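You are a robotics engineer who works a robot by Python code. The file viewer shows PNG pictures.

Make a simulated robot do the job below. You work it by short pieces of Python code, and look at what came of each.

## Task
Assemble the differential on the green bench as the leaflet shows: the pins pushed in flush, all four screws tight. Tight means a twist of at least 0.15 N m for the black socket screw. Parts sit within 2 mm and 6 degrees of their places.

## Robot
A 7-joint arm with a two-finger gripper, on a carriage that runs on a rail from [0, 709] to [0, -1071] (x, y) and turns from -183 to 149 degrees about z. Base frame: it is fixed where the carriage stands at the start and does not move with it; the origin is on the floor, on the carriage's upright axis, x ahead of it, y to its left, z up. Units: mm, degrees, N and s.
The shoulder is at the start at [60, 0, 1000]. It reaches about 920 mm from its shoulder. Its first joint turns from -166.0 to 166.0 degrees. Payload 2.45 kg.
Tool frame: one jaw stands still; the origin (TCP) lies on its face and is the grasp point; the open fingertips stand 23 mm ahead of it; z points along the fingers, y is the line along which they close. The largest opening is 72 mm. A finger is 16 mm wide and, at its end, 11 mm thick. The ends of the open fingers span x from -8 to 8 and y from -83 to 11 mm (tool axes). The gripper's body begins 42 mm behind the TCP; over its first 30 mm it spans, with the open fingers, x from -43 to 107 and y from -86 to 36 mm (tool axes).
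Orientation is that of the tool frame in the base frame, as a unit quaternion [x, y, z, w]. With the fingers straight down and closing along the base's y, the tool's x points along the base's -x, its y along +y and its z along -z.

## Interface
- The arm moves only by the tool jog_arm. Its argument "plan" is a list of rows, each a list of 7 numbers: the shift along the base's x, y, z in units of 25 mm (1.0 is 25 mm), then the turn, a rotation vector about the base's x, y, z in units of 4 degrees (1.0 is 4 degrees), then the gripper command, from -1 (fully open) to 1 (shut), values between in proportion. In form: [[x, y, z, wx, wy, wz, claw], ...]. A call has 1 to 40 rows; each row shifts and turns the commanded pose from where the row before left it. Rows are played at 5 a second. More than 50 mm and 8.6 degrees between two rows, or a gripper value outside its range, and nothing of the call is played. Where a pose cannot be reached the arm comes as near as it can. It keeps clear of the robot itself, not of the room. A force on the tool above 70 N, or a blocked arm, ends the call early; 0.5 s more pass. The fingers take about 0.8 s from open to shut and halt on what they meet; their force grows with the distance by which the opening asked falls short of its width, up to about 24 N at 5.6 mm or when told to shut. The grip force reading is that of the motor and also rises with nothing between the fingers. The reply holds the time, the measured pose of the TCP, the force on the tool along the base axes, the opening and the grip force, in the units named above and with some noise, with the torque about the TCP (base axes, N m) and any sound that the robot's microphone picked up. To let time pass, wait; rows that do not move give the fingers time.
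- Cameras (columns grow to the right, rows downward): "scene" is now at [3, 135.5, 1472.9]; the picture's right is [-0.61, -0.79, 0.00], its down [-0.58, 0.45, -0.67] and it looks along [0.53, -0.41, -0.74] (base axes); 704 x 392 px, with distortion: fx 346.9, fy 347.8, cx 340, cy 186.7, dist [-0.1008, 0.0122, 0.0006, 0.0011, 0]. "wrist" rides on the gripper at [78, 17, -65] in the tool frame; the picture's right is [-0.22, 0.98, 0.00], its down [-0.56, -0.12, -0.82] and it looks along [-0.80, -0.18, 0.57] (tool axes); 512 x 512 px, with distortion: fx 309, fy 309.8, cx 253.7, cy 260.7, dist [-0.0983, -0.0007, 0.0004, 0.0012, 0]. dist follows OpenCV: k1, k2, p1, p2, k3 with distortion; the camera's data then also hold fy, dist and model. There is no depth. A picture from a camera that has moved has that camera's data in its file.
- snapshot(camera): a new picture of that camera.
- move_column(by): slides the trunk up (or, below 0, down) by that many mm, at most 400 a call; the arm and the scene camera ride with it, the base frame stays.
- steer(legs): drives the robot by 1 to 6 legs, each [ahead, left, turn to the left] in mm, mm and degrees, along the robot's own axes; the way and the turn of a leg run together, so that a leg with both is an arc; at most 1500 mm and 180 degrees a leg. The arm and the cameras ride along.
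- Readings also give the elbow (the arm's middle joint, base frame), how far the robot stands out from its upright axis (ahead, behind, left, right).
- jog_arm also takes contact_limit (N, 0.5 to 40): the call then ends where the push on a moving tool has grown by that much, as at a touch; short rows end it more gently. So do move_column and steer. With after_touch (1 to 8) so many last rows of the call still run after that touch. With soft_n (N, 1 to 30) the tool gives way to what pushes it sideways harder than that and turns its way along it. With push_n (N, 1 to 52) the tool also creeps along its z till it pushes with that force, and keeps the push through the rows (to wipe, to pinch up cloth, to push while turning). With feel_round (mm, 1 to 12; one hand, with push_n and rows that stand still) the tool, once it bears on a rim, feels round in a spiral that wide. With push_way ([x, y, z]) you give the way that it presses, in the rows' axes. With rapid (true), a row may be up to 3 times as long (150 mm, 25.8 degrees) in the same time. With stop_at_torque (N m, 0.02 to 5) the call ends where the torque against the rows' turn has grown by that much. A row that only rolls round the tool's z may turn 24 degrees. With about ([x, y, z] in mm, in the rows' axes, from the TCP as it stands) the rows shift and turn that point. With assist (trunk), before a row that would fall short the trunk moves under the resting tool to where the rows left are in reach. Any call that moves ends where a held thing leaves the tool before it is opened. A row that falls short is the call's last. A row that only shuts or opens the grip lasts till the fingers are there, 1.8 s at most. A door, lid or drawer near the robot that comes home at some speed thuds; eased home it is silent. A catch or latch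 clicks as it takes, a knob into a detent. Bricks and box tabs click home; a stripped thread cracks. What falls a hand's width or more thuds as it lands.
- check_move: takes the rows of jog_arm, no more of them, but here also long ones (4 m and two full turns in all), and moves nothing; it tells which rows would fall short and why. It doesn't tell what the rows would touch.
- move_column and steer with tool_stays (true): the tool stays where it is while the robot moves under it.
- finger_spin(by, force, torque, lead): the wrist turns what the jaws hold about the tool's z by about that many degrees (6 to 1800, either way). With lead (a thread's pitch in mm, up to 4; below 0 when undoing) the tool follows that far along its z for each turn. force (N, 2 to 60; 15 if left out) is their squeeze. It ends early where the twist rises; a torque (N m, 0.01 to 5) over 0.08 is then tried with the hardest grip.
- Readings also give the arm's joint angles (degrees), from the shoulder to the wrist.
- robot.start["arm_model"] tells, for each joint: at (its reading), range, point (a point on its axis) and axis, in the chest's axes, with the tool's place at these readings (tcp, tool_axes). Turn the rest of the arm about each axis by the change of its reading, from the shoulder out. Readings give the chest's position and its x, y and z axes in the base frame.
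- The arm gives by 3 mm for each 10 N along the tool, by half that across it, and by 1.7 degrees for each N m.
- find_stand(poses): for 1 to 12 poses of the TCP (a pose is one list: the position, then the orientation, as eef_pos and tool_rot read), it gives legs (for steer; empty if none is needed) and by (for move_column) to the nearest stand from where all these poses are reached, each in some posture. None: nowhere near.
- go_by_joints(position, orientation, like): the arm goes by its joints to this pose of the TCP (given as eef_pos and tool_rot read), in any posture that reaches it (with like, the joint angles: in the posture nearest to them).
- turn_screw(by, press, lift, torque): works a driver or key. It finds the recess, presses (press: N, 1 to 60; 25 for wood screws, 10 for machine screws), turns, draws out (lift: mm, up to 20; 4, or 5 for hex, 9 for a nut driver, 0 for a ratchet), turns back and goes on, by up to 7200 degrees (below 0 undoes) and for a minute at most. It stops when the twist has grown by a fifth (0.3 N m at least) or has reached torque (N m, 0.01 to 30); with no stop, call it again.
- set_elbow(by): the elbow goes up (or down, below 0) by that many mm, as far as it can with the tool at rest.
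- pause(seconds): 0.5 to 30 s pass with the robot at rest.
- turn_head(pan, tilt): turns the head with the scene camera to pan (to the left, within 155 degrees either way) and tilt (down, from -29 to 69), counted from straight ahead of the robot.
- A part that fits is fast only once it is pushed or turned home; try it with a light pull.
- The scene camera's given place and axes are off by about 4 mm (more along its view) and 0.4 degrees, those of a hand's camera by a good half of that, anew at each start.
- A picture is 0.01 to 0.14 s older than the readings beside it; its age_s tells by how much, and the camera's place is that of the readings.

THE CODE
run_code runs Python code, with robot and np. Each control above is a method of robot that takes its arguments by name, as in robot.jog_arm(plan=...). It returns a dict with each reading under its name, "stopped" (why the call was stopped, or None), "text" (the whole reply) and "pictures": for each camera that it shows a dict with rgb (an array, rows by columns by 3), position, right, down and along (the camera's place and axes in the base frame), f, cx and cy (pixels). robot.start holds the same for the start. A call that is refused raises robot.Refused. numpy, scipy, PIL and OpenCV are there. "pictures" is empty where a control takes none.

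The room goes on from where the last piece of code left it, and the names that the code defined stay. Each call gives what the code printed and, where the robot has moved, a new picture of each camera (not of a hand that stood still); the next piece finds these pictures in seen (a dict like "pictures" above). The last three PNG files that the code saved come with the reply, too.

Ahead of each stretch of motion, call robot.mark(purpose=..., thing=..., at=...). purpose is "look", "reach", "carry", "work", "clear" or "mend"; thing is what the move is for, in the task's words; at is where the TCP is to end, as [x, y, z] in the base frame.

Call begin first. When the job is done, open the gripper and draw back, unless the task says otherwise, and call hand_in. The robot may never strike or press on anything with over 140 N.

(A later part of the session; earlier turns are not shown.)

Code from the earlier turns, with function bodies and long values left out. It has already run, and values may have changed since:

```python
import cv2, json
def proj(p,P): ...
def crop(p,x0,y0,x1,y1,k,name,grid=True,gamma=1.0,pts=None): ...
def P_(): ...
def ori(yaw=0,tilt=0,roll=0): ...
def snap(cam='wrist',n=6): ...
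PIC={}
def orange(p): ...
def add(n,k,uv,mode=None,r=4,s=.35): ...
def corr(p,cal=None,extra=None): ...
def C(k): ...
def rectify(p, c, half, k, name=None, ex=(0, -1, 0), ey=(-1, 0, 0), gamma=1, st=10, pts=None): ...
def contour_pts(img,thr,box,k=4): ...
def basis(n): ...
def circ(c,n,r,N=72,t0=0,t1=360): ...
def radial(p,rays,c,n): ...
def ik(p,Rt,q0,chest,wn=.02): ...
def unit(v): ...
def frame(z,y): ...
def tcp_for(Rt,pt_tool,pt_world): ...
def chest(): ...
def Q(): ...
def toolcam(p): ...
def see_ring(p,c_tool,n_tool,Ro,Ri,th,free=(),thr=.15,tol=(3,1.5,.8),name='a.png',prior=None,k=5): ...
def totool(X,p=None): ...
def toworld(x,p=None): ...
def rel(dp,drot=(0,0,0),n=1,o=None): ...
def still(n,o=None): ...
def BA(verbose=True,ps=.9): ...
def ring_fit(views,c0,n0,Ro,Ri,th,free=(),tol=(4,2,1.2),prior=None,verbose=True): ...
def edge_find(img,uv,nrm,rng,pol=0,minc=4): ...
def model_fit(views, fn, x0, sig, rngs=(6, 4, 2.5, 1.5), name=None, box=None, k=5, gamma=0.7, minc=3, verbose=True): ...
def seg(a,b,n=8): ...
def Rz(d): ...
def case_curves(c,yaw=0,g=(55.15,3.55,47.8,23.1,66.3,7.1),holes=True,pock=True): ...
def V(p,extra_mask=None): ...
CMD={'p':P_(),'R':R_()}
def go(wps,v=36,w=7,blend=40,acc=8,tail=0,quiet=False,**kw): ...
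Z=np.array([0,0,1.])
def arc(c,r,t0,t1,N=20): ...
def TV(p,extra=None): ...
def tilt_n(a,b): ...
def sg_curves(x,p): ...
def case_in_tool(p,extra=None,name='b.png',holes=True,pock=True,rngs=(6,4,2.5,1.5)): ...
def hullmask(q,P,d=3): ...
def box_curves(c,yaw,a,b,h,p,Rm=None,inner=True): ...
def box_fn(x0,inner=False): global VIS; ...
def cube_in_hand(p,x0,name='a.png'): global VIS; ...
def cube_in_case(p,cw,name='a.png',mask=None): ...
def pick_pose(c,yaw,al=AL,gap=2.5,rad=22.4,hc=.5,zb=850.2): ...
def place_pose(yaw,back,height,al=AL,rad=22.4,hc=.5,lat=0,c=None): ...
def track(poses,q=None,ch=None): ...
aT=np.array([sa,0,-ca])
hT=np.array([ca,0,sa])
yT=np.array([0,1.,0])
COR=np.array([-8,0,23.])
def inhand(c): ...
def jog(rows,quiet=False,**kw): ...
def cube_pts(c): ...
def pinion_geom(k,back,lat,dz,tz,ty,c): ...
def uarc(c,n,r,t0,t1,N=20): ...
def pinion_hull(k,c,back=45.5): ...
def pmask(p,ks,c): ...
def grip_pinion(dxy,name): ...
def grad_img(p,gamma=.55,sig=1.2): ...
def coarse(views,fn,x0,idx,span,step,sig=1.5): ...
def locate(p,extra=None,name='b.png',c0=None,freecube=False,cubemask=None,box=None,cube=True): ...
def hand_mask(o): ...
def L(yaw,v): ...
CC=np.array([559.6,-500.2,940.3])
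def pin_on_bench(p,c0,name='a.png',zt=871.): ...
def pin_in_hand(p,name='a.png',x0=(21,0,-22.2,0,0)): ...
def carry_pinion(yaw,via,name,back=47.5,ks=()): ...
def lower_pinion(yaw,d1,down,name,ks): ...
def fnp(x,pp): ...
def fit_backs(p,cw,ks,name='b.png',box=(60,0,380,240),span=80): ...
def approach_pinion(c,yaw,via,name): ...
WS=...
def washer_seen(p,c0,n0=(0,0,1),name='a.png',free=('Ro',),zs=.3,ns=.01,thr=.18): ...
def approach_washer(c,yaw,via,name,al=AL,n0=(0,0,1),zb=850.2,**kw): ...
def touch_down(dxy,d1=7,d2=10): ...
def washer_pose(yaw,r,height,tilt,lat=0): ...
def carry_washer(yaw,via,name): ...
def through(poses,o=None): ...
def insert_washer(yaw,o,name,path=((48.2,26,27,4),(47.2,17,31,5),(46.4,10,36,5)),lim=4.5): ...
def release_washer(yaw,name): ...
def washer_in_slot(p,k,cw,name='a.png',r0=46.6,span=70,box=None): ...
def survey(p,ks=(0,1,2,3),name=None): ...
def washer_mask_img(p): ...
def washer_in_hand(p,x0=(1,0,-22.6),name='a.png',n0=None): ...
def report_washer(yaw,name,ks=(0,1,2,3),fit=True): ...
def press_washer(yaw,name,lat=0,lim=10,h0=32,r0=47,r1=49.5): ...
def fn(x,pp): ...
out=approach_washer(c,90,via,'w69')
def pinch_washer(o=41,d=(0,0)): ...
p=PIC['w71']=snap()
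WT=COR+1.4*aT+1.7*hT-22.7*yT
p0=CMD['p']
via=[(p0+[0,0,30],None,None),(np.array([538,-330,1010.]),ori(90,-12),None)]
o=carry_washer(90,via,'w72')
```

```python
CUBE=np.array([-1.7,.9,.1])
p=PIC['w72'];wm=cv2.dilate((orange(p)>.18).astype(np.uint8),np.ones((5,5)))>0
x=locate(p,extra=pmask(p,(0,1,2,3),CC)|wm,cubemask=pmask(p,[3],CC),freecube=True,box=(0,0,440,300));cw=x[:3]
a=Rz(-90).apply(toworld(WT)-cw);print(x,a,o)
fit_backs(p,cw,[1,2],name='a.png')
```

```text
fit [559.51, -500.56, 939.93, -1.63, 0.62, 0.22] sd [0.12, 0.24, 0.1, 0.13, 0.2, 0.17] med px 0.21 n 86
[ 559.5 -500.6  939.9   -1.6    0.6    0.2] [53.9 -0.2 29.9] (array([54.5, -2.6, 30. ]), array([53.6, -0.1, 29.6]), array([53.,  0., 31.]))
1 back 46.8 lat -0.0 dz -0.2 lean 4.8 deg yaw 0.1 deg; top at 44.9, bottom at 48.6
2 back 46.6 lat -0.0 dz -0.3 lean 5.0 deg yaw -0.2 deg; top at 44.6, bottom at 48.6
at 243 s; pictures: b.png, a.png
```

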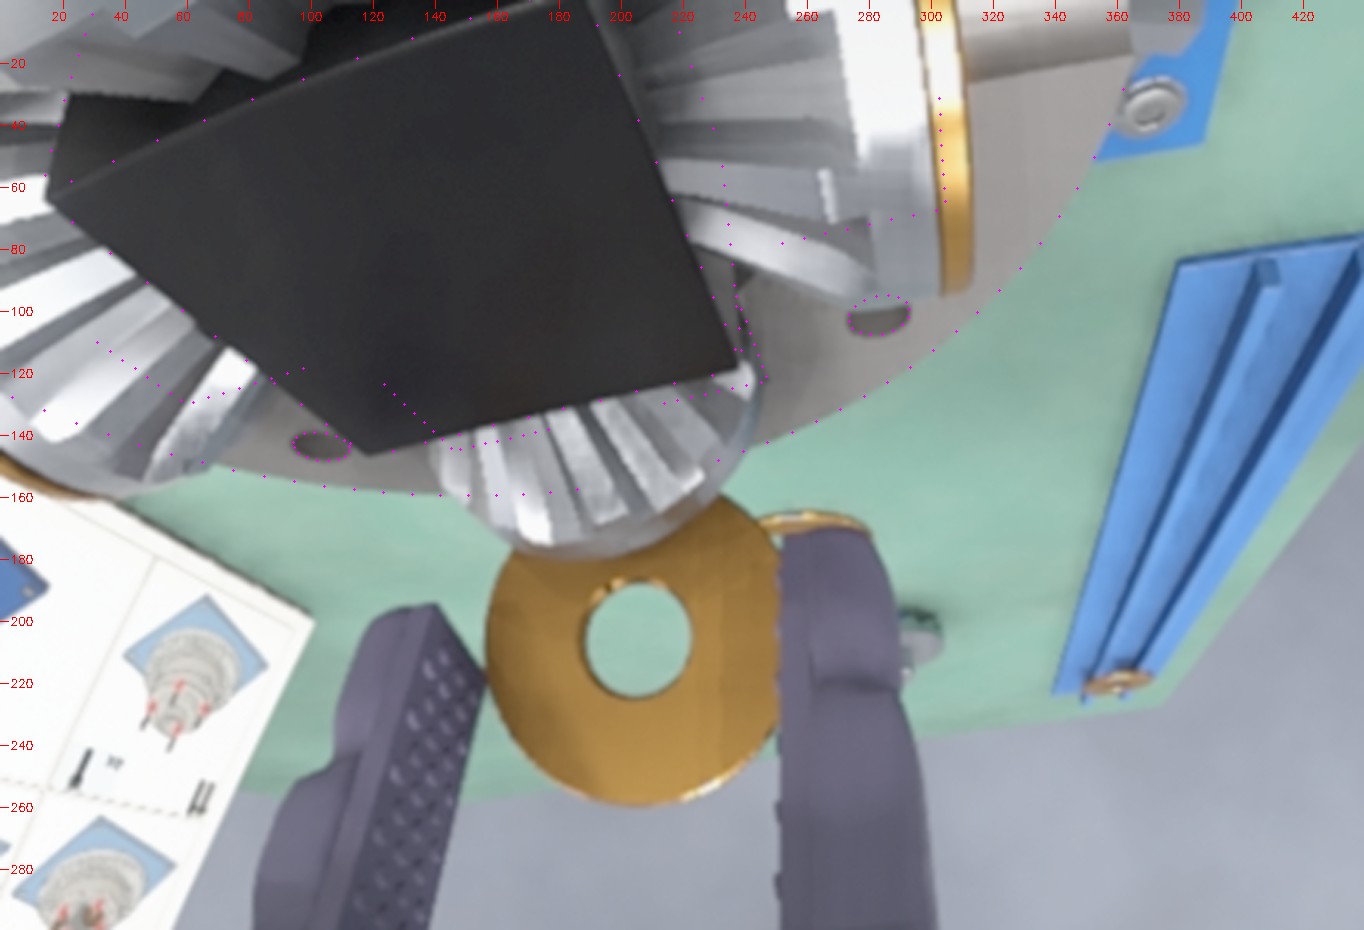

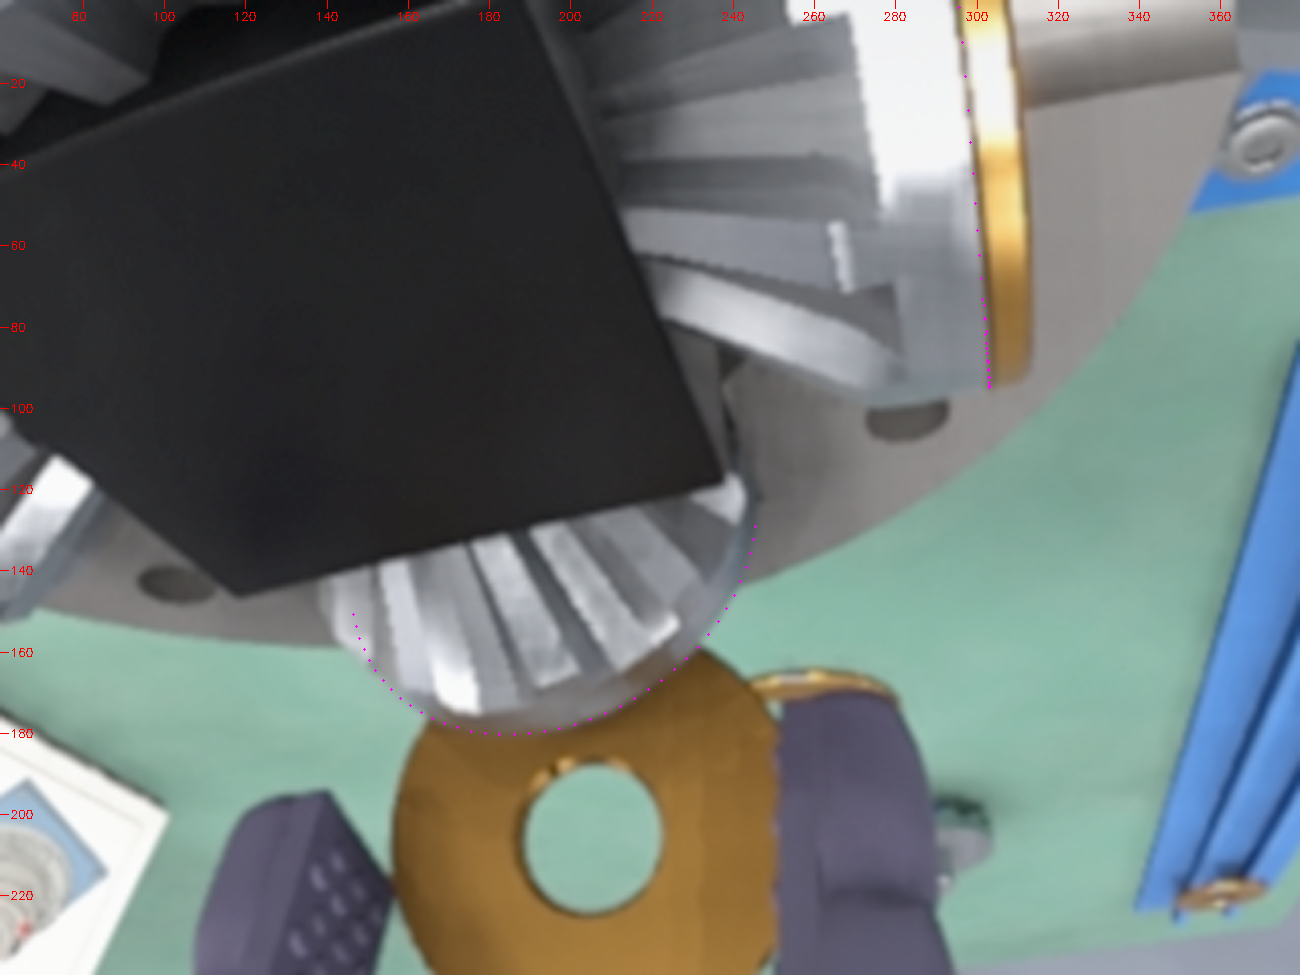

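```python
CUBE=np.array([-1.65,.75,.15])
o=(a,o[1],o[2])
o2=insert_washer(90,o,'w73',path=((47.5,26,27,4),(46.3,18,29,5),(46.3,10,35,5)),lim=3.5)
```

```text
t 245.2 pos [537.1, -470.1, 980.1] z [-0.006, 0.465, -0.885] y [-1.0, -0.008, 0.002] F [0.9, -0.2, 0.1] T [0.02, 0.0, -0.01] open 44.8 gf 14.2 stop stopped in row 8: the force on the tool changed by as much as was asked; the commanded pose now lies on the row's line, as far along as the tool got
   q [53.3, 40.9, 36.7, 90.4, -19.3, 78.0, -135.3] elbow [251.9, -498.0, 1284.5] sound None
   meas-cmd [ 0.3 -0.  -0. ] [-0.4  0.1  0.5]
fit [559.5, -500.93, 938.85, -1.62, 0.73, 0.15] sd [0.11, 0.24, 0.1, 0.11, 0.14, 0.1] med px 0.21 n 68
washer centre rel case (out,lat,up): cam [47.1 -0.1 23.1] reading [46.4 -0.  21.7] cmd [46.4  0.1 21.9]
at 245 s; pictures: scene, wrist, b.png, a.png
```

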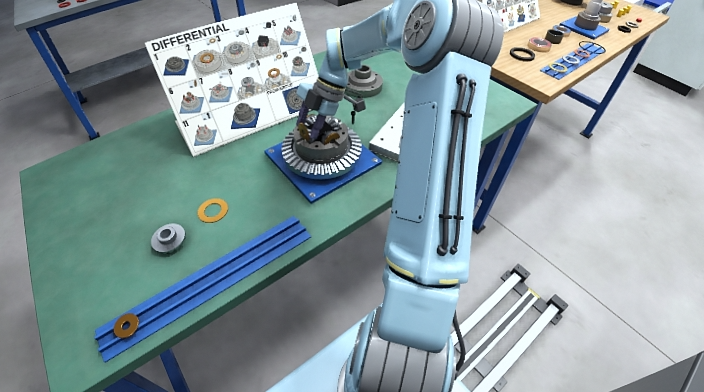

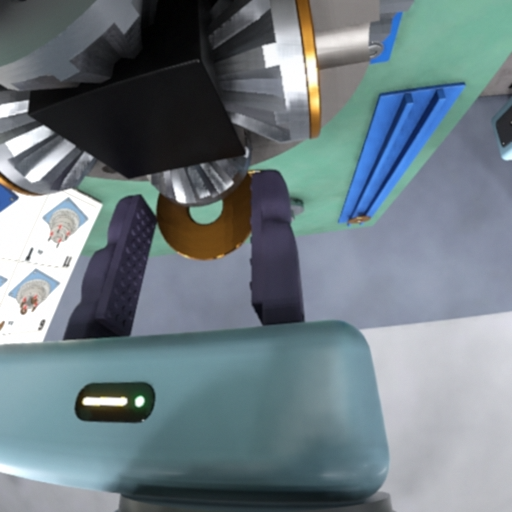

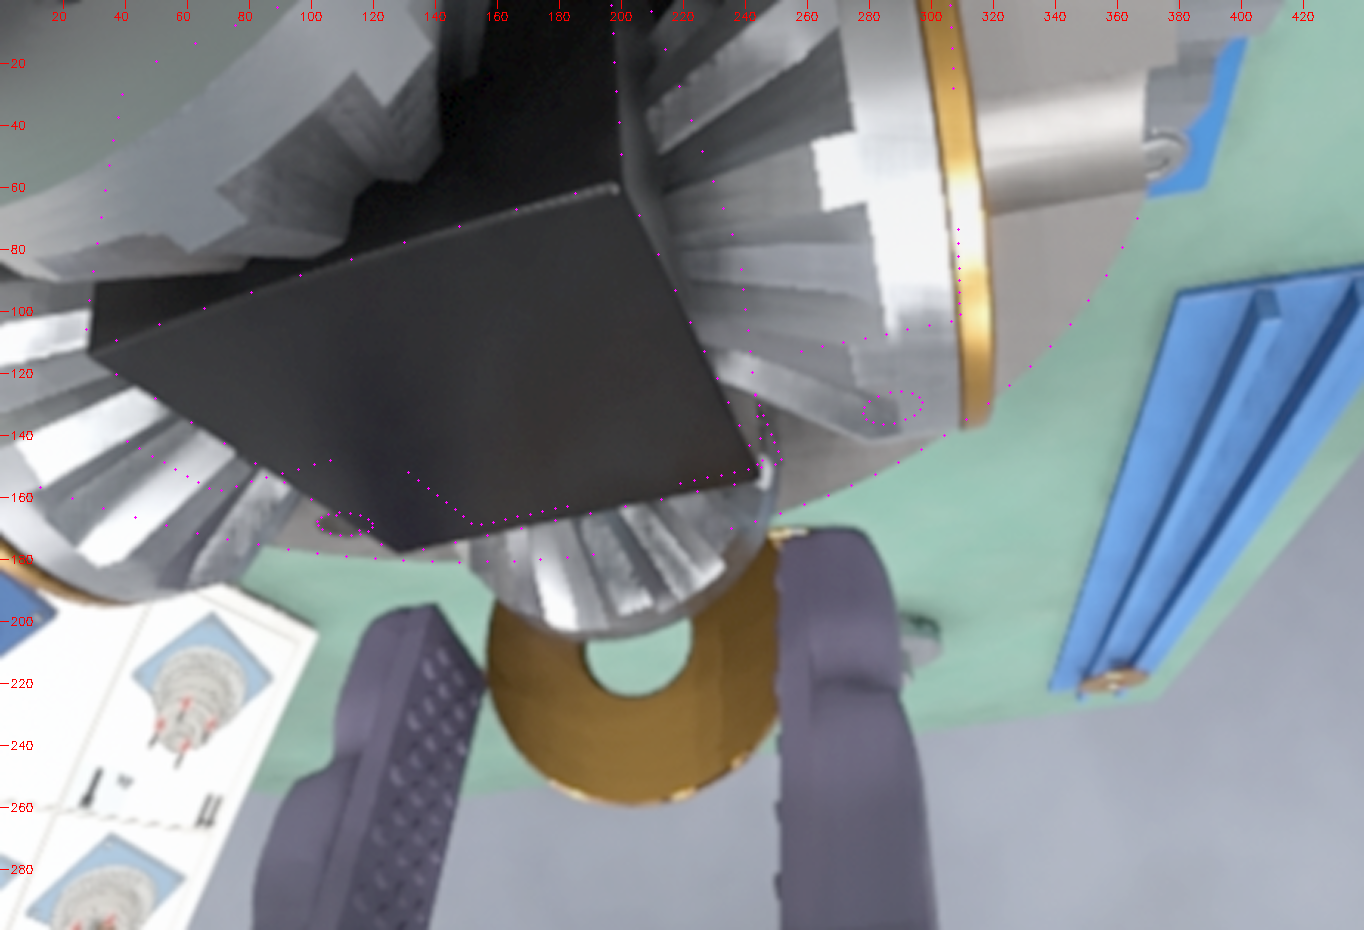

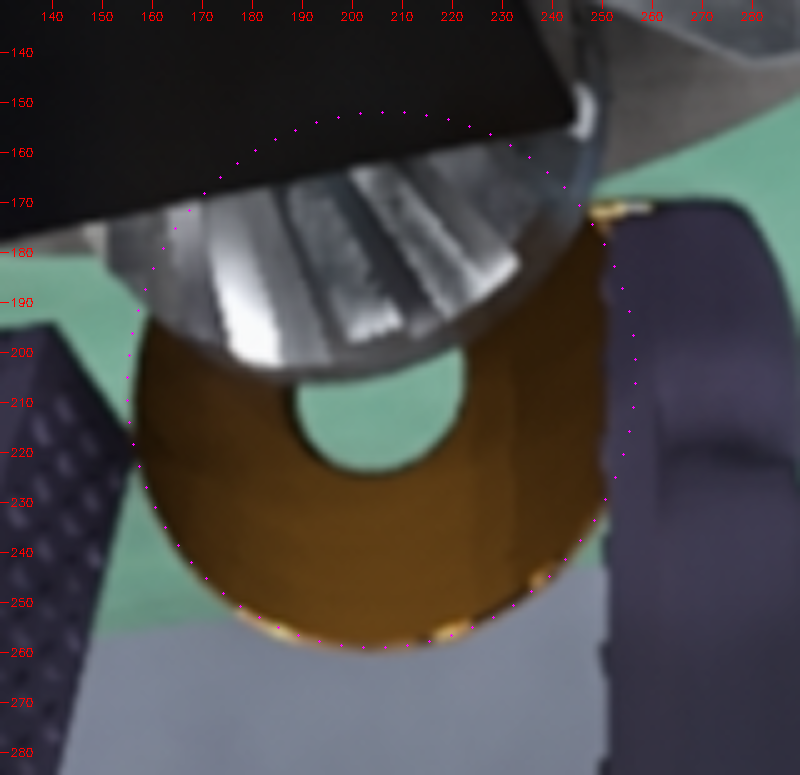

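```python
robot.mark(purpose='work',thing='small washer',at=washer_pose(90,45,12,28)[0].tolist())
r=jog(rel(L(90,(-3,0,0)),n=5)+still(4),push_n=2,push_way=[0,0,-1])
print(r.get('mean force'),Rz(-90).apply(toworld(WT)-CC))
p=PIC['w74']=snap();crop(p,130,130,290,285,5,'a.png',gamma=.6)
```

```text
t 247.2 pos [537.5, -472.2, 978.6] z [-0.01, 0.467, -0.884] y [-1.0, -0.01, 0.006] F [0.0, 0.7, -0.8] T [0.03, -0.02, 0.05] open 44.8 gf 14.4 stop None
   q [53.3, 41.4, 36.6, 90.0, -19.6, 78.2, -135.6] elbow [250.7, -496.8, 1284.7] sound None
   meas-cmd [0. 0. 0.] [0. 0. 0.]
[0.34, 1.51, 0.5] [44.4 -0.3 20.1]
at 247 s; pictures: scene, wrist, a.png
```

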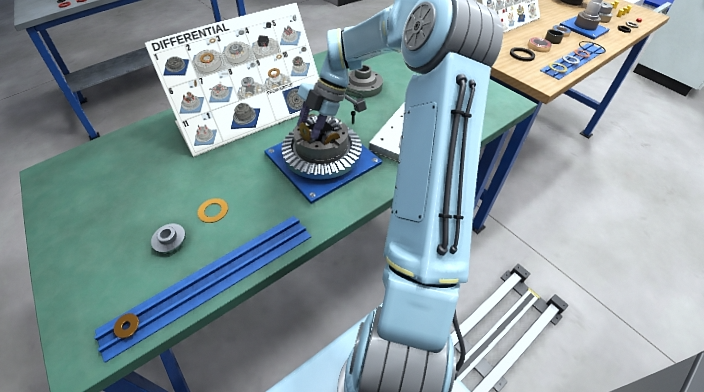

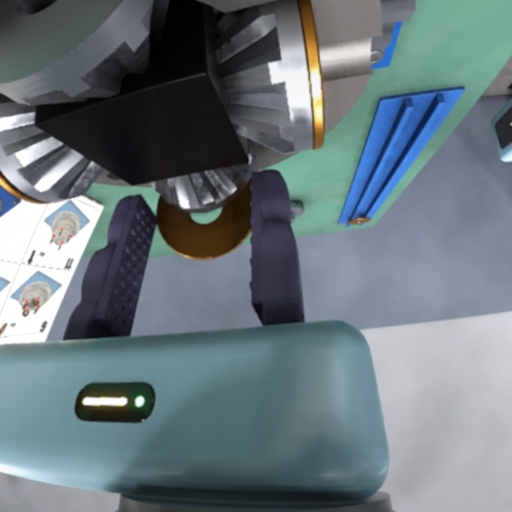

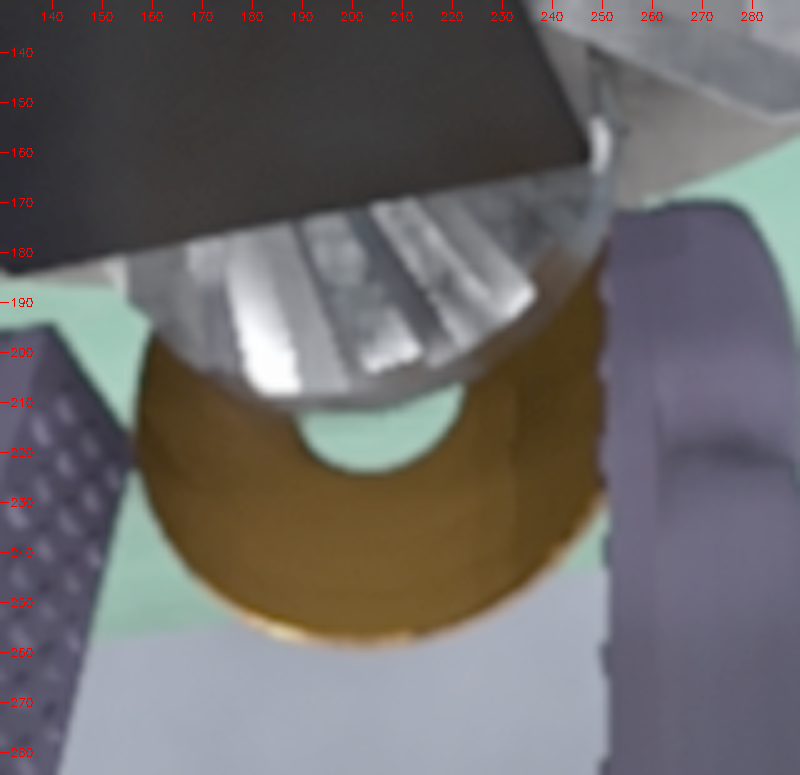

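```python
r=jog(rel(L(90,(2.2,0,0)),n=5)+still(7),push_n=3.5,push_way=[0,0,-1])
print(r.get('mean force'),Rz(-90).apply(toworld(WT)-CC),'lowest finger corner',toworld((8,0,23))-CC)
p=PIC['w75']=snap();crop(p,130,130,290,285,5,'a.png',gamma=.6)
```

```text
t 249.9 pos [537.5, -470.4, 968.2] z [-0.007, 0.467, -0.884] y [-1.0, -0.008, 0.004] F [0.2, 0.6, -0.1] T [-0.02, 0.0, -0.01] open 44.8 gf 14.5 stop None
   q [53.1, 41.9, 36.4, 90.9, -19.2, 76.3, -135.0] elbow [253.6, -498.7, 1277.2] sound None
   meas-cmd [0. 0. 0.] [0. 0. 0.]
[0.25, -0.58, 0.71] [46.1 -0.4  9.8] lowest finger corner [-22.2  33.5   3.8]
at 250 s; pictures: scene, wrist, a.png
```

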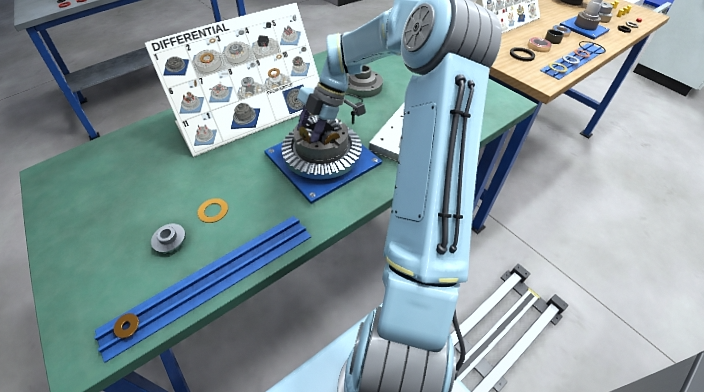

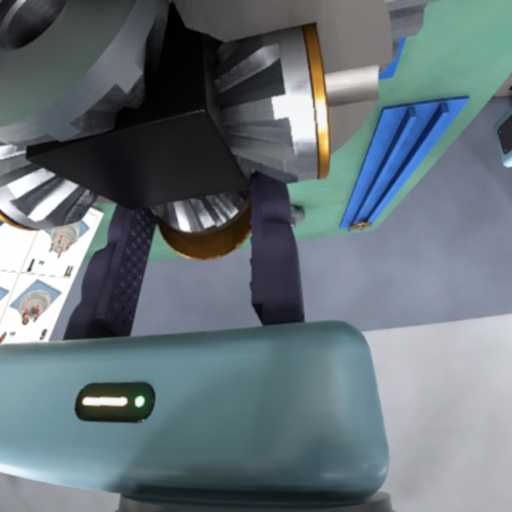

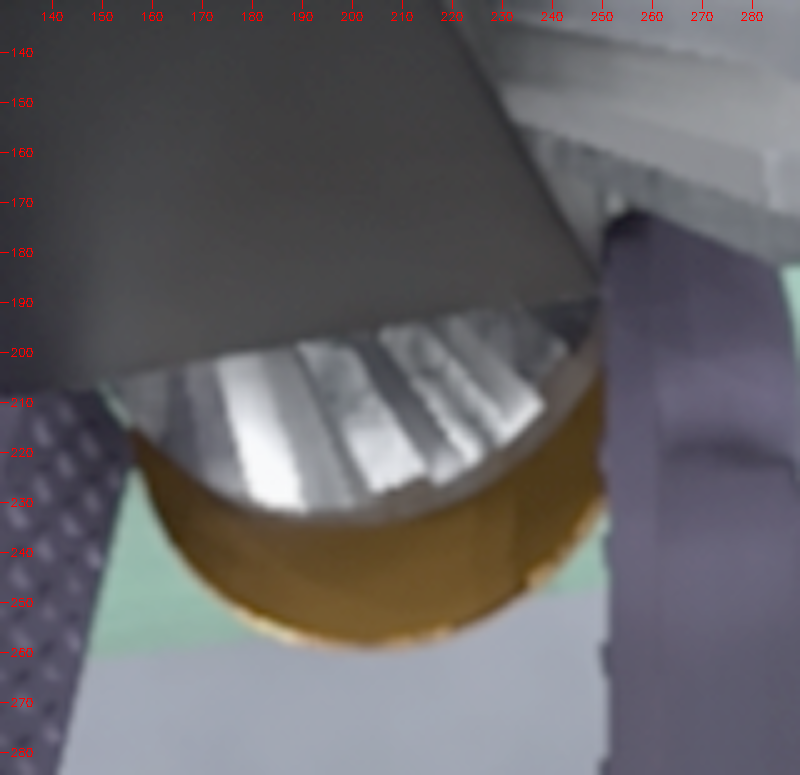

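```python
p=release_washer(90,'w76')
x=survey(p,name='b.png');print(x)
washer_in_slot(p,1,x[:3],name='c.png')
```

```text
t 252.5 pos [548.0, -462.4, 1004.3] z [0.001, 0.004, -1.0] y [-1.0, 0.0, -0.001] F [-0.2, 0.3, 0.8] T [0.03, 0.06, 0.02] open 39.9 gf 0.2 stop None
   q [39.2, 31.5, 26.8, 94.4, -34.4, 68.0, -116.0] elbow [258.8, -413.2, 1326.9] sound None
   meas-cmd [-0.6 -2.2  1. ] [ 0.2 -0.1  0. ]
fit [558.33, -499.44, 939.36, -1.39, -0.25, -0.37] sd [0.07, 0.11, 0.14, 0.12, 0.11, 0.27] med px 0.13 n 102
[ 558.3 -499.4  939.4   -1.4   -0.2   -0.4]
washer 1 r 46.5 lat -0.2 height -0.5
at 253 s; pictures: scene, wrist, a.png, b.png, c.png
```

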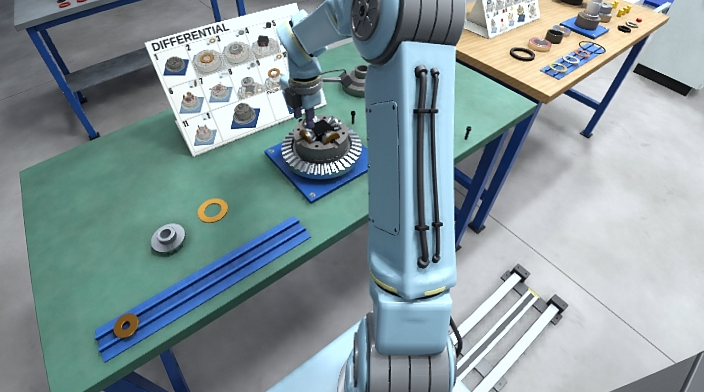

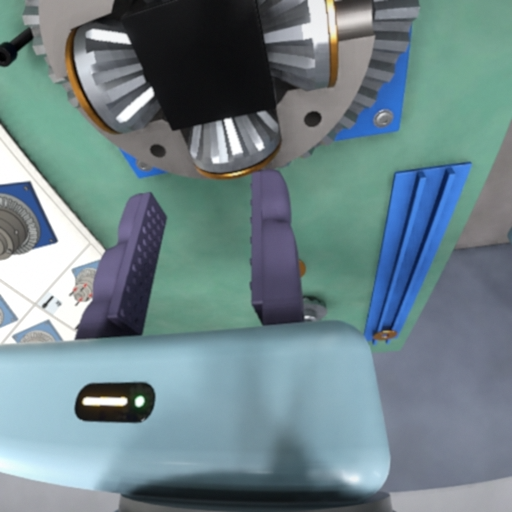

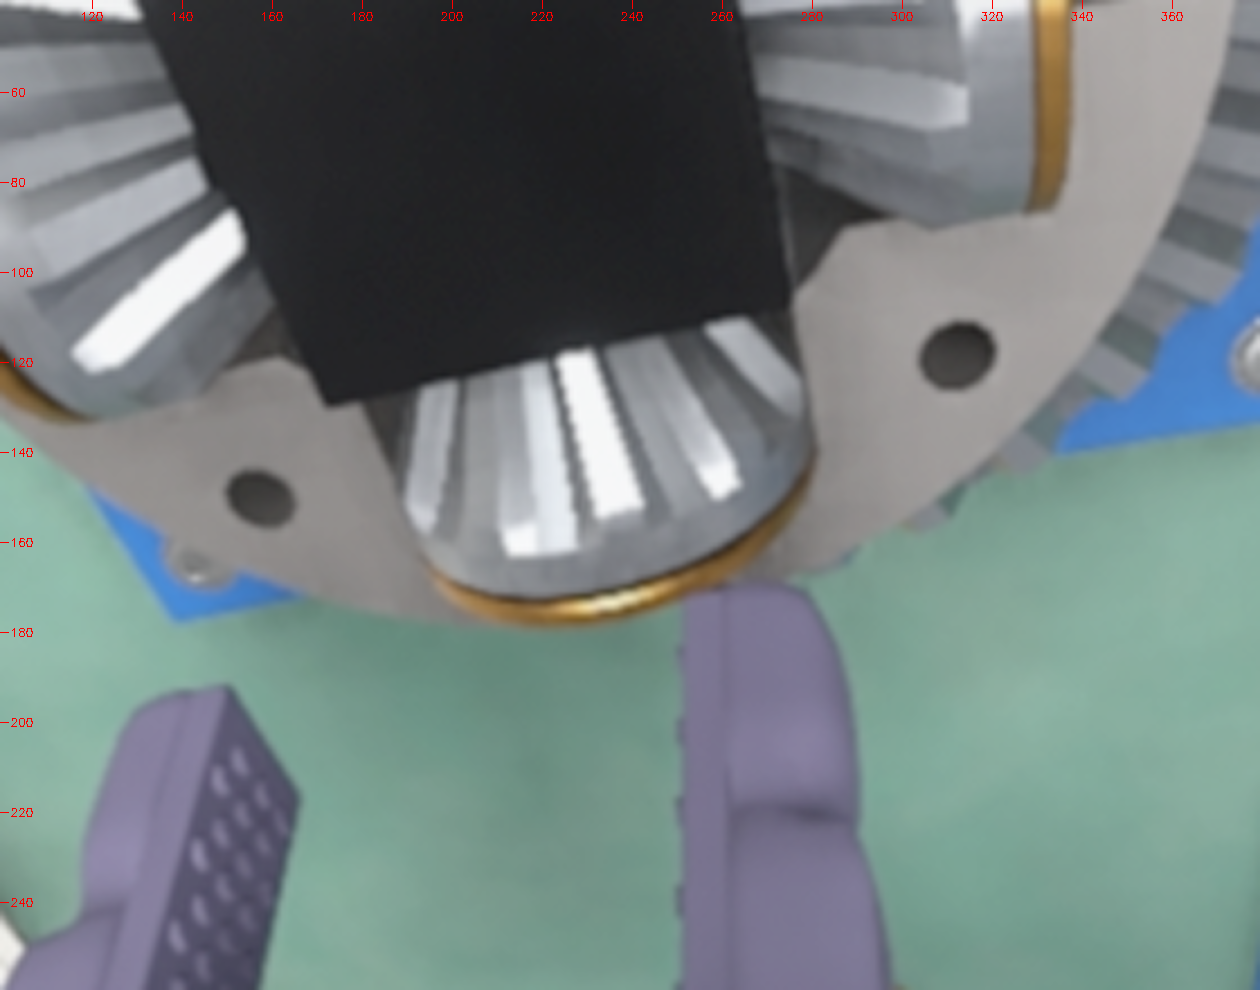

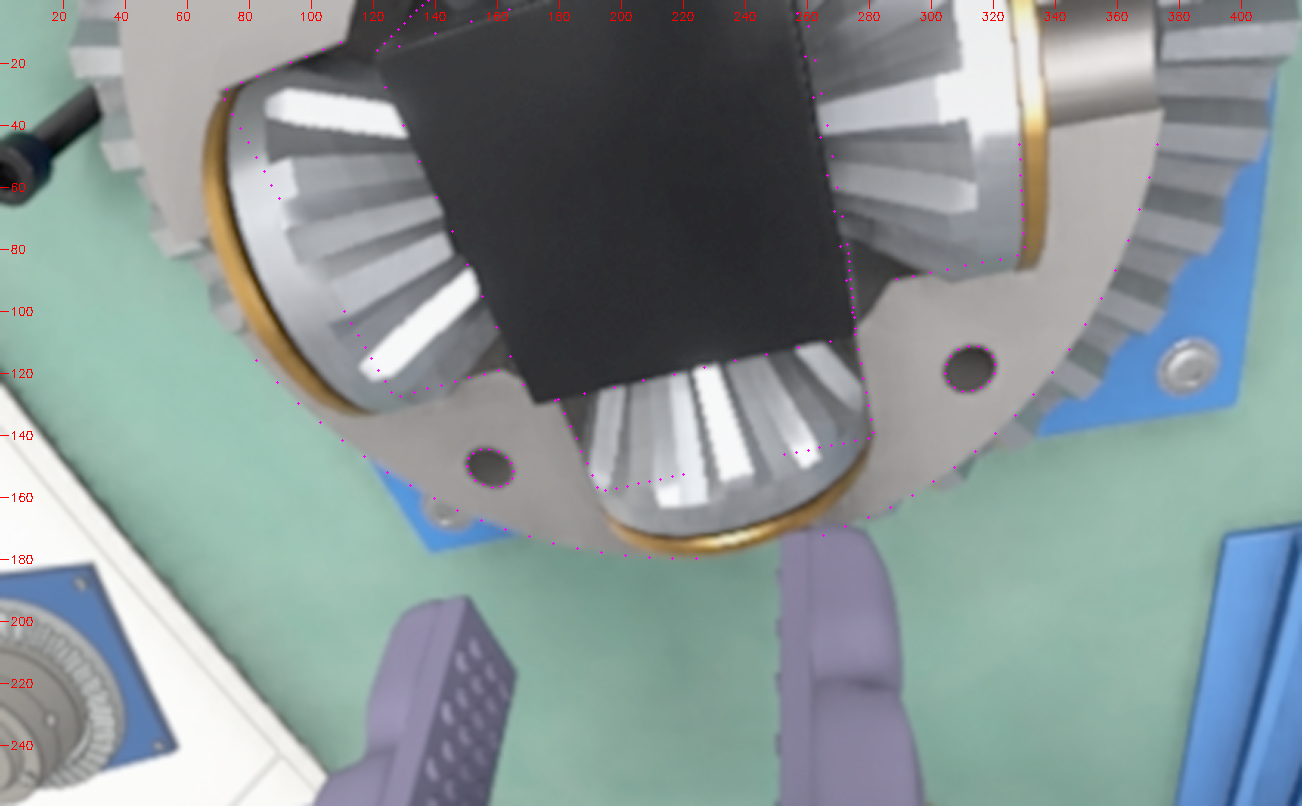

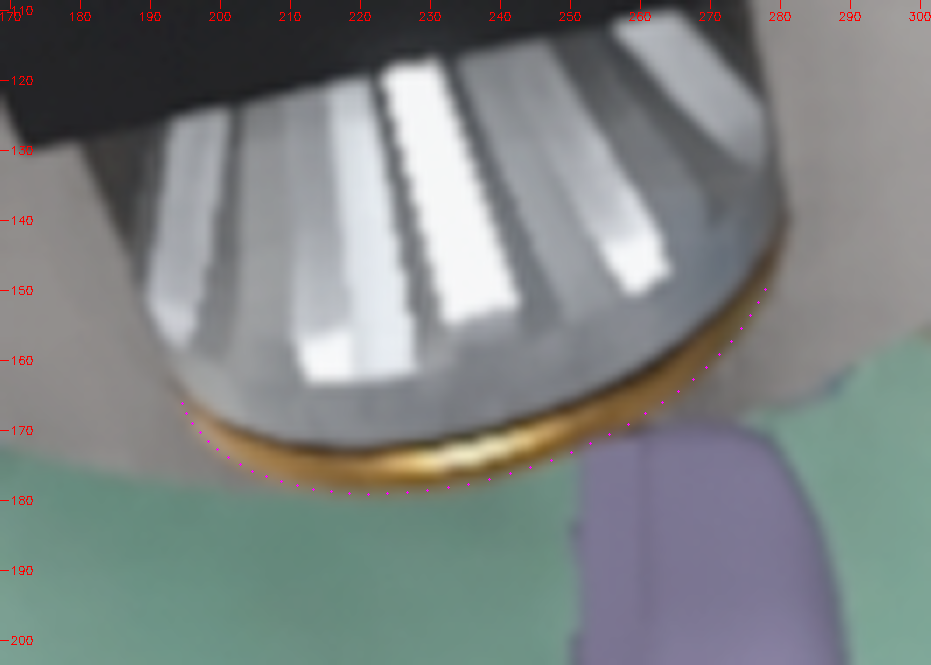

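```python
CUBE=np.array([-1.45,-.25,-.3])
s=PIC['s76']=snap('scene');q=C(s)
c=np.array(WS['wR'])
u=proj(q,circ(c,Z,22.5));crop(q,85,290,175,370,10,'a.png',pts=u)
q=C('w75');u=proj(q,circ(c,Z,22.5));crop(q,320,195,400,255,11,'b.png',pts=u)
q=C('w76');u=proj(q,circ(c,Z,22.5));crop(q,345,305,425,365,11,'c.png',pts=u)
```

```text
at 253 s; pictures: a.png, b.png, c.png
```

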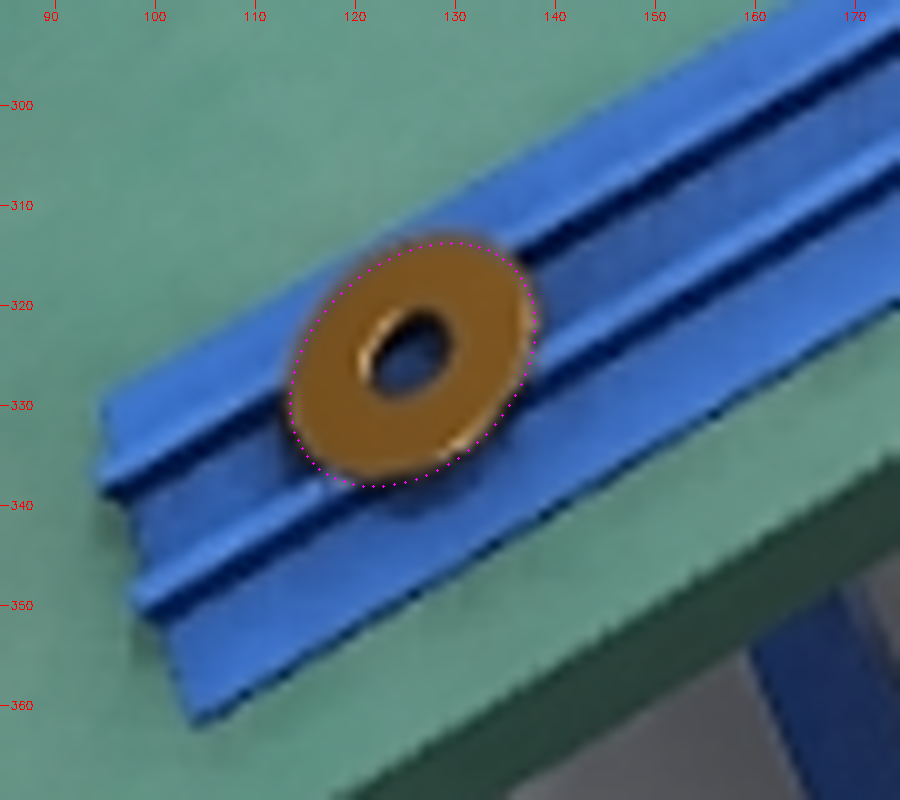

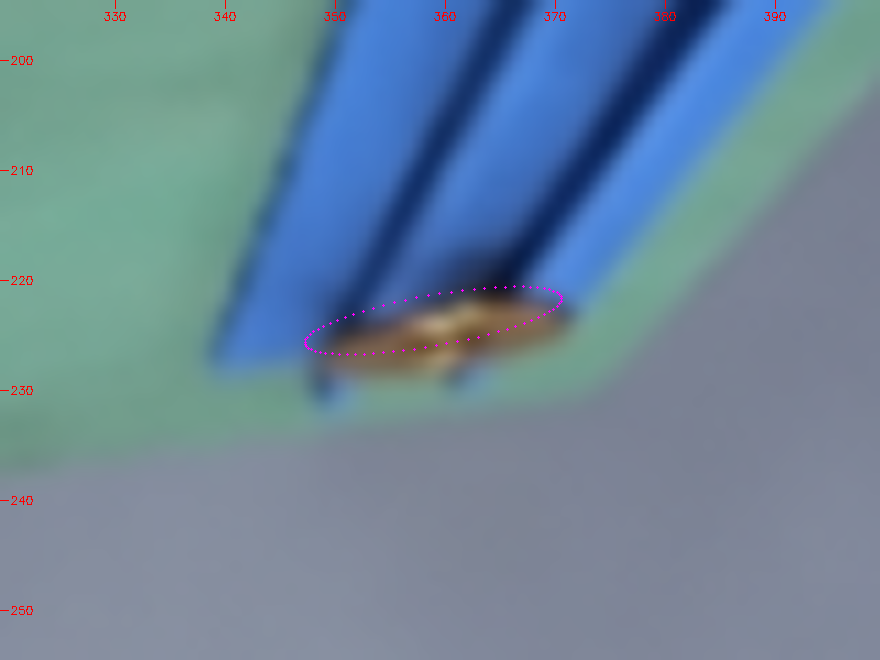

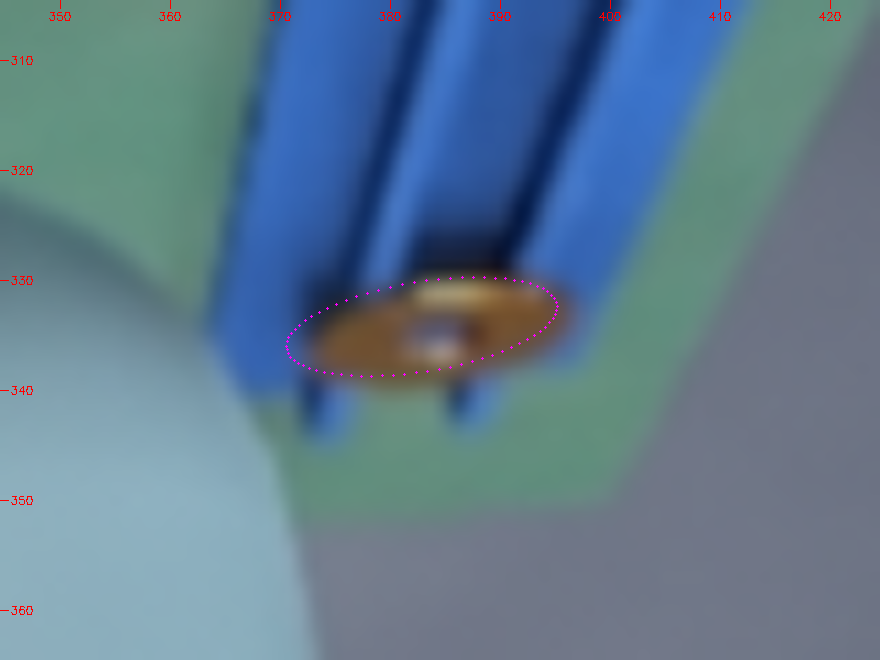

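```python
c=np.array([411.8,42.5,865.]);p0=CMD['p']
via=[(p0+[-5,35,35],ori(75,0),45),(np.array([490,-200,1040.]),ori(-10,-15),55)]
out=approach_washer(c,-90,via,'w77',zb=861.5,zs=2,ns=.05);print(out)
```

```text
every row is in reach
t 259.4 pos [436.5, 29.3, 892.5] z [-0.0, 0.798, -0.602] y [1.0, -0.002, -0.003] F [0.0, 0.8, -0.3] T [0.02, 0.0, 0.02] open 55.3 gf 0.1 stop None
   q [-5.3, 39.2, 22.4, 125.3, 86.4, 40.5, 9.0] elbow [339.7, -235.2, 1290.3] sound None
   meas-cmd [-1.7 -0.1 -1.2] [-0.   0.1 -0.1]
ring c [409.31, 41.16, 865.3] n [0.002, 0.002, 1.0] Ro,Ri,th [22.87, 7.27, 1.2] rms 0.15 1326 1326
[ -0.8  -1.2 -10.8] [ -2.5  -1.3 -12. ]
(array([409.3,  41.2, 865.3]), array([-1.8, -1.3]))
at 259 s; pictures: scene, wrist, a.png
```

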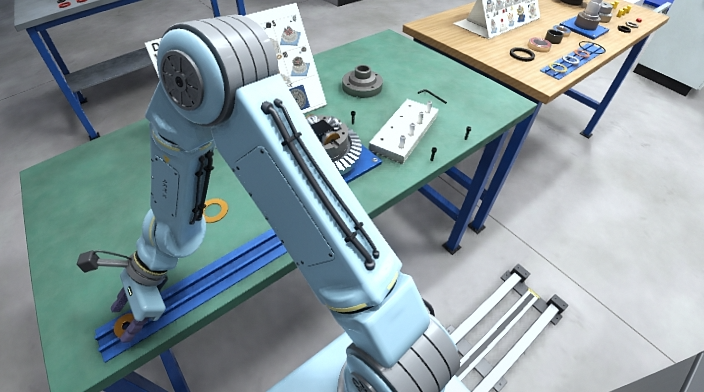

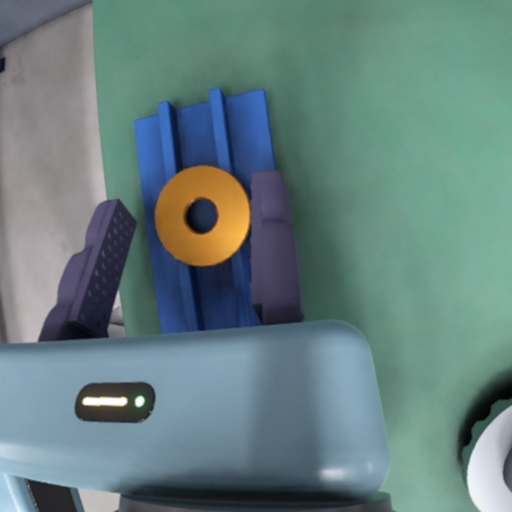

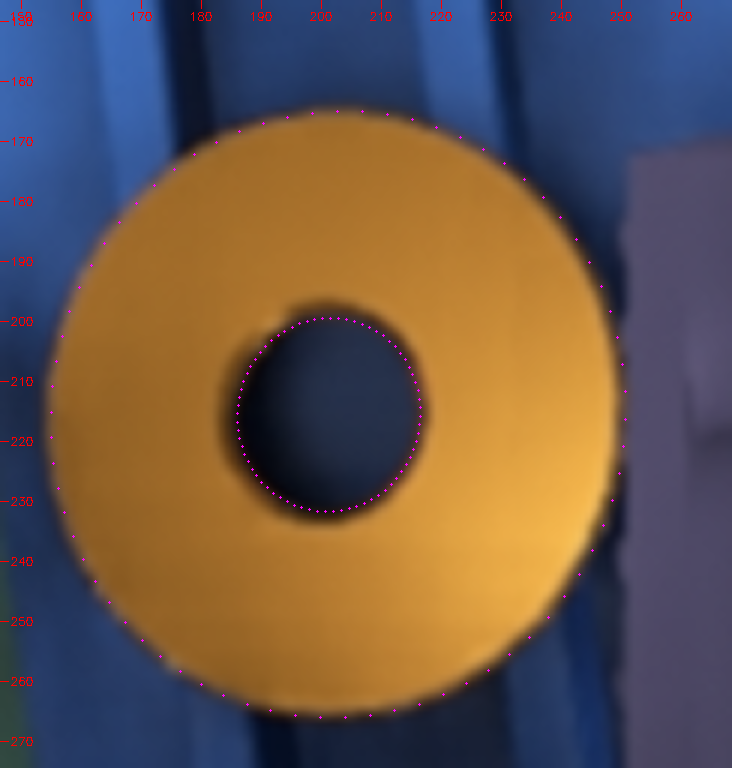

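```python
r=jog(rel((out[1][0],out[1][1],-7),n=2)+rel((0,0,-4.5),n=2),contact_limit=3)
p=PIC['w78']=snap();xh=washer_in_hand(p,(3.7,.5,-26.4))
```

```text
t 260.5 pos [437.9, 27.8, 881.9] z [-0.0, 0.798, -0.602] y [1.0, -0.002, -0.003] F [0.1, 0.4, 0.7] T [0.0, 0.0, -0.02] open 55.3 gf 0.1 stop None
   q [-5.5, 40.6, 22.1, 125.6, 88.2, 40.6, 6.1] elbow [350.9, -238.1, 1283.7] sound None
   meas-cmd [ 1.5 -0.4 -0.3] [-0.   0.1 -0.1]
washer in hand a,h,y [  5.6  -0.  -26.7] pitch 0.5 roll -0.2
at 261 s; pictures: scene, wrist, a.png
```

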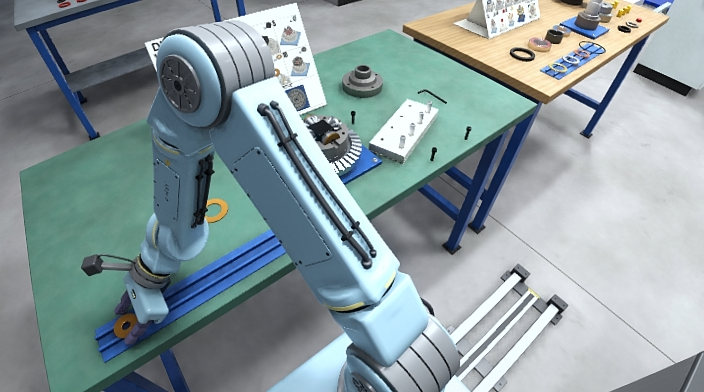

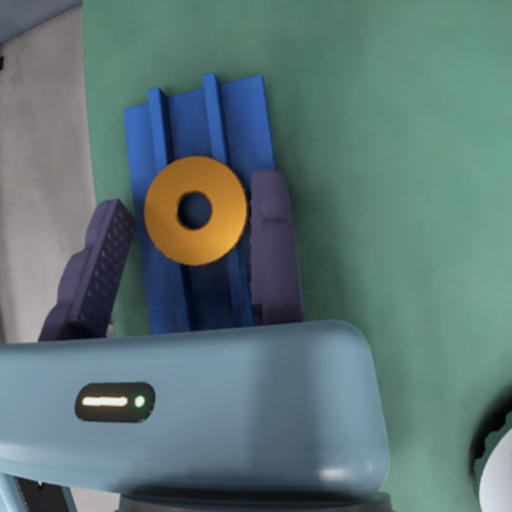

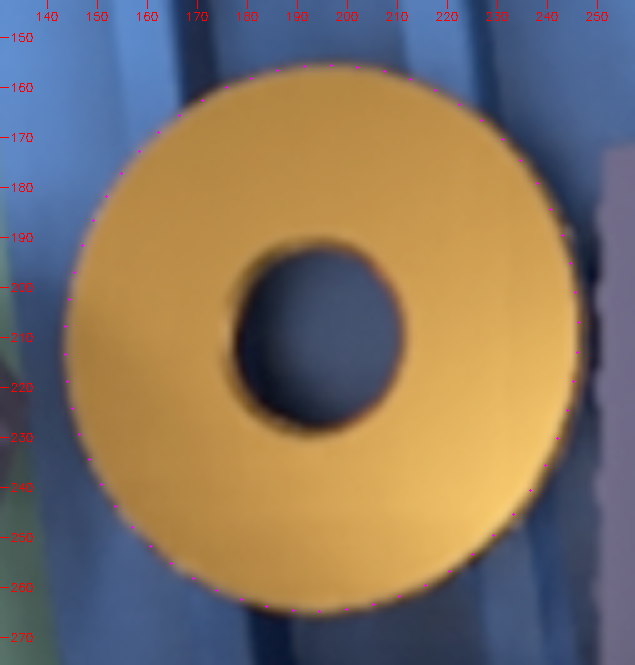

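```python
r=jog(rel((-1.2,-.3,1.2),n=1,o=51)+still(1,46)+still(3,41))
p=PIC['w79']=snap();xh=washer_in_hand(p,(4.5,.5,-22.4))
```

```text
t 261.9 pos [434.9, 29.1, 882.9] z [0.001, 0.798, -0.603] y [1.0, -0.003, -0.001] F [-0.2, 0.5, 0.7] T [0.01, 0.0, -0.01] open 44.5 gf 15.4 stop None
   q [-5.5, 40.4, 22.1, 125.9, 88.4, 40.6, 6.0] elbow [347.4, -232.2, 1286.8] sound None
   meas-cmd [-0.3  1.2 -0.5] [-0.1  0.1 -0.1]
washer in hand a,h,y [  4.6   0.3 -22.3] pitch 0.3 roll -0.2
at 262 s; pictures: scene, wrist, a.png
```

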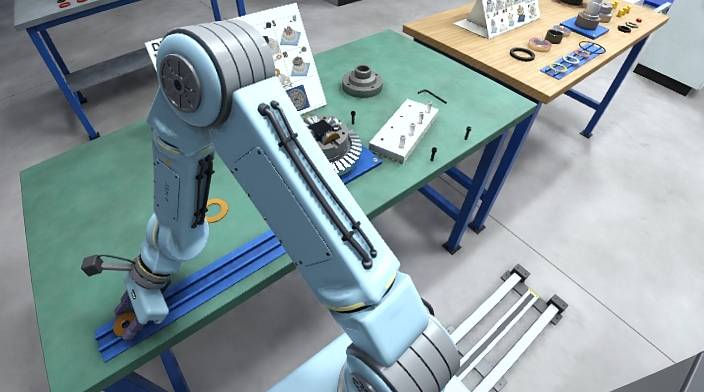

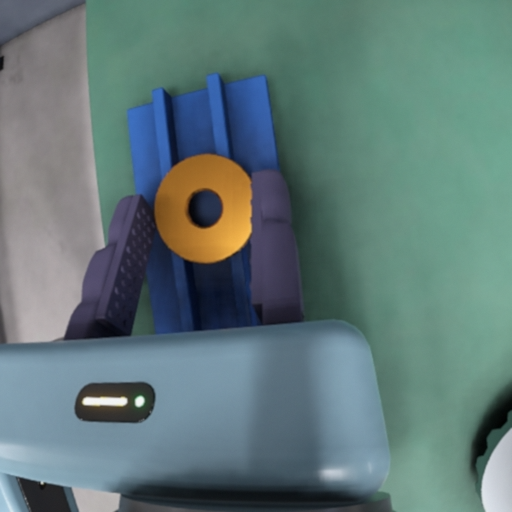

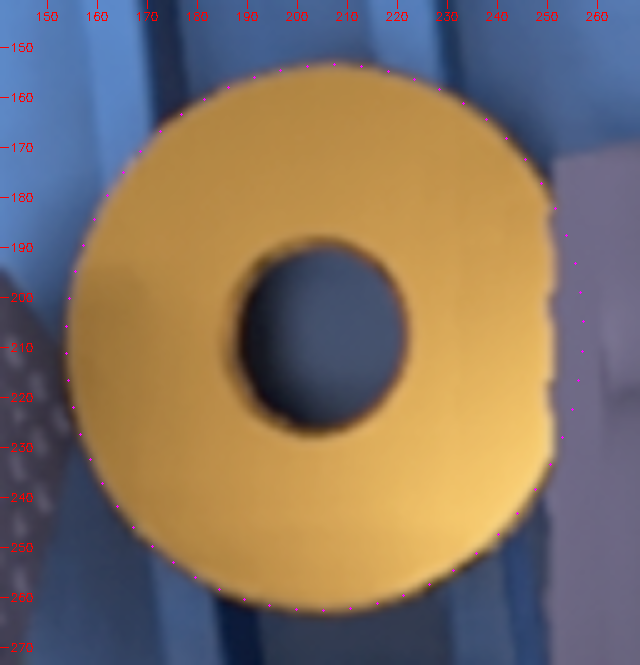

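```python
WT=COR+4.3*aT+.3*hT-22.3*yT
p0=CMD['p']
via=[(p0+[0,0,35],None,None),(np.array([500,-230,1030.]),ori(-90,-20),None),(np.array([565,-450,1050.]),ori(-90,10),None)]
o=carry_washer(-90,via,'w80')
xh=washer_in_hand(PIC['w80'],(4.5,.3,-22.3),name='c.png')
```

```text
every row is in reach
t 268.4 pos [583.2, -541.7, 986.1] z [-0.001, -0.45, -0.893] y [1.0, -0.0, -0.001] F [0.4, 0.7, -0.5] T [0.02, 0.0, -0.02] open 44.5 gf 15.6 stop None
   q [4.4, 37.5, -22.9, 89.5, -29.6, 53.7, 63.9] elbow [331.0, -314.3, 1297.7] sound None
   meas-cmd [ 1.3 -1.8 -1.6] [ 0.3  0.1 -0. ]
fit [559.64, -500.08, 940.0, -1.58, -0.09, -0.33] sd [0.09, 0.19, 0.11, 0.1, 0.12, 0.12] med px 0.29 n 77
washer centre rel case (out,lat,up): cam [54.8  1.2 29.7] reading [54.7  1.3 29.4] cmd [53. -0. 31.]
washer in hand a,h,y [  3.8   0.7 -22.5] pitch 1.9 roll -0.1
at 268 s; pictures: scene, wrist, b.png, a.png, c.png
```

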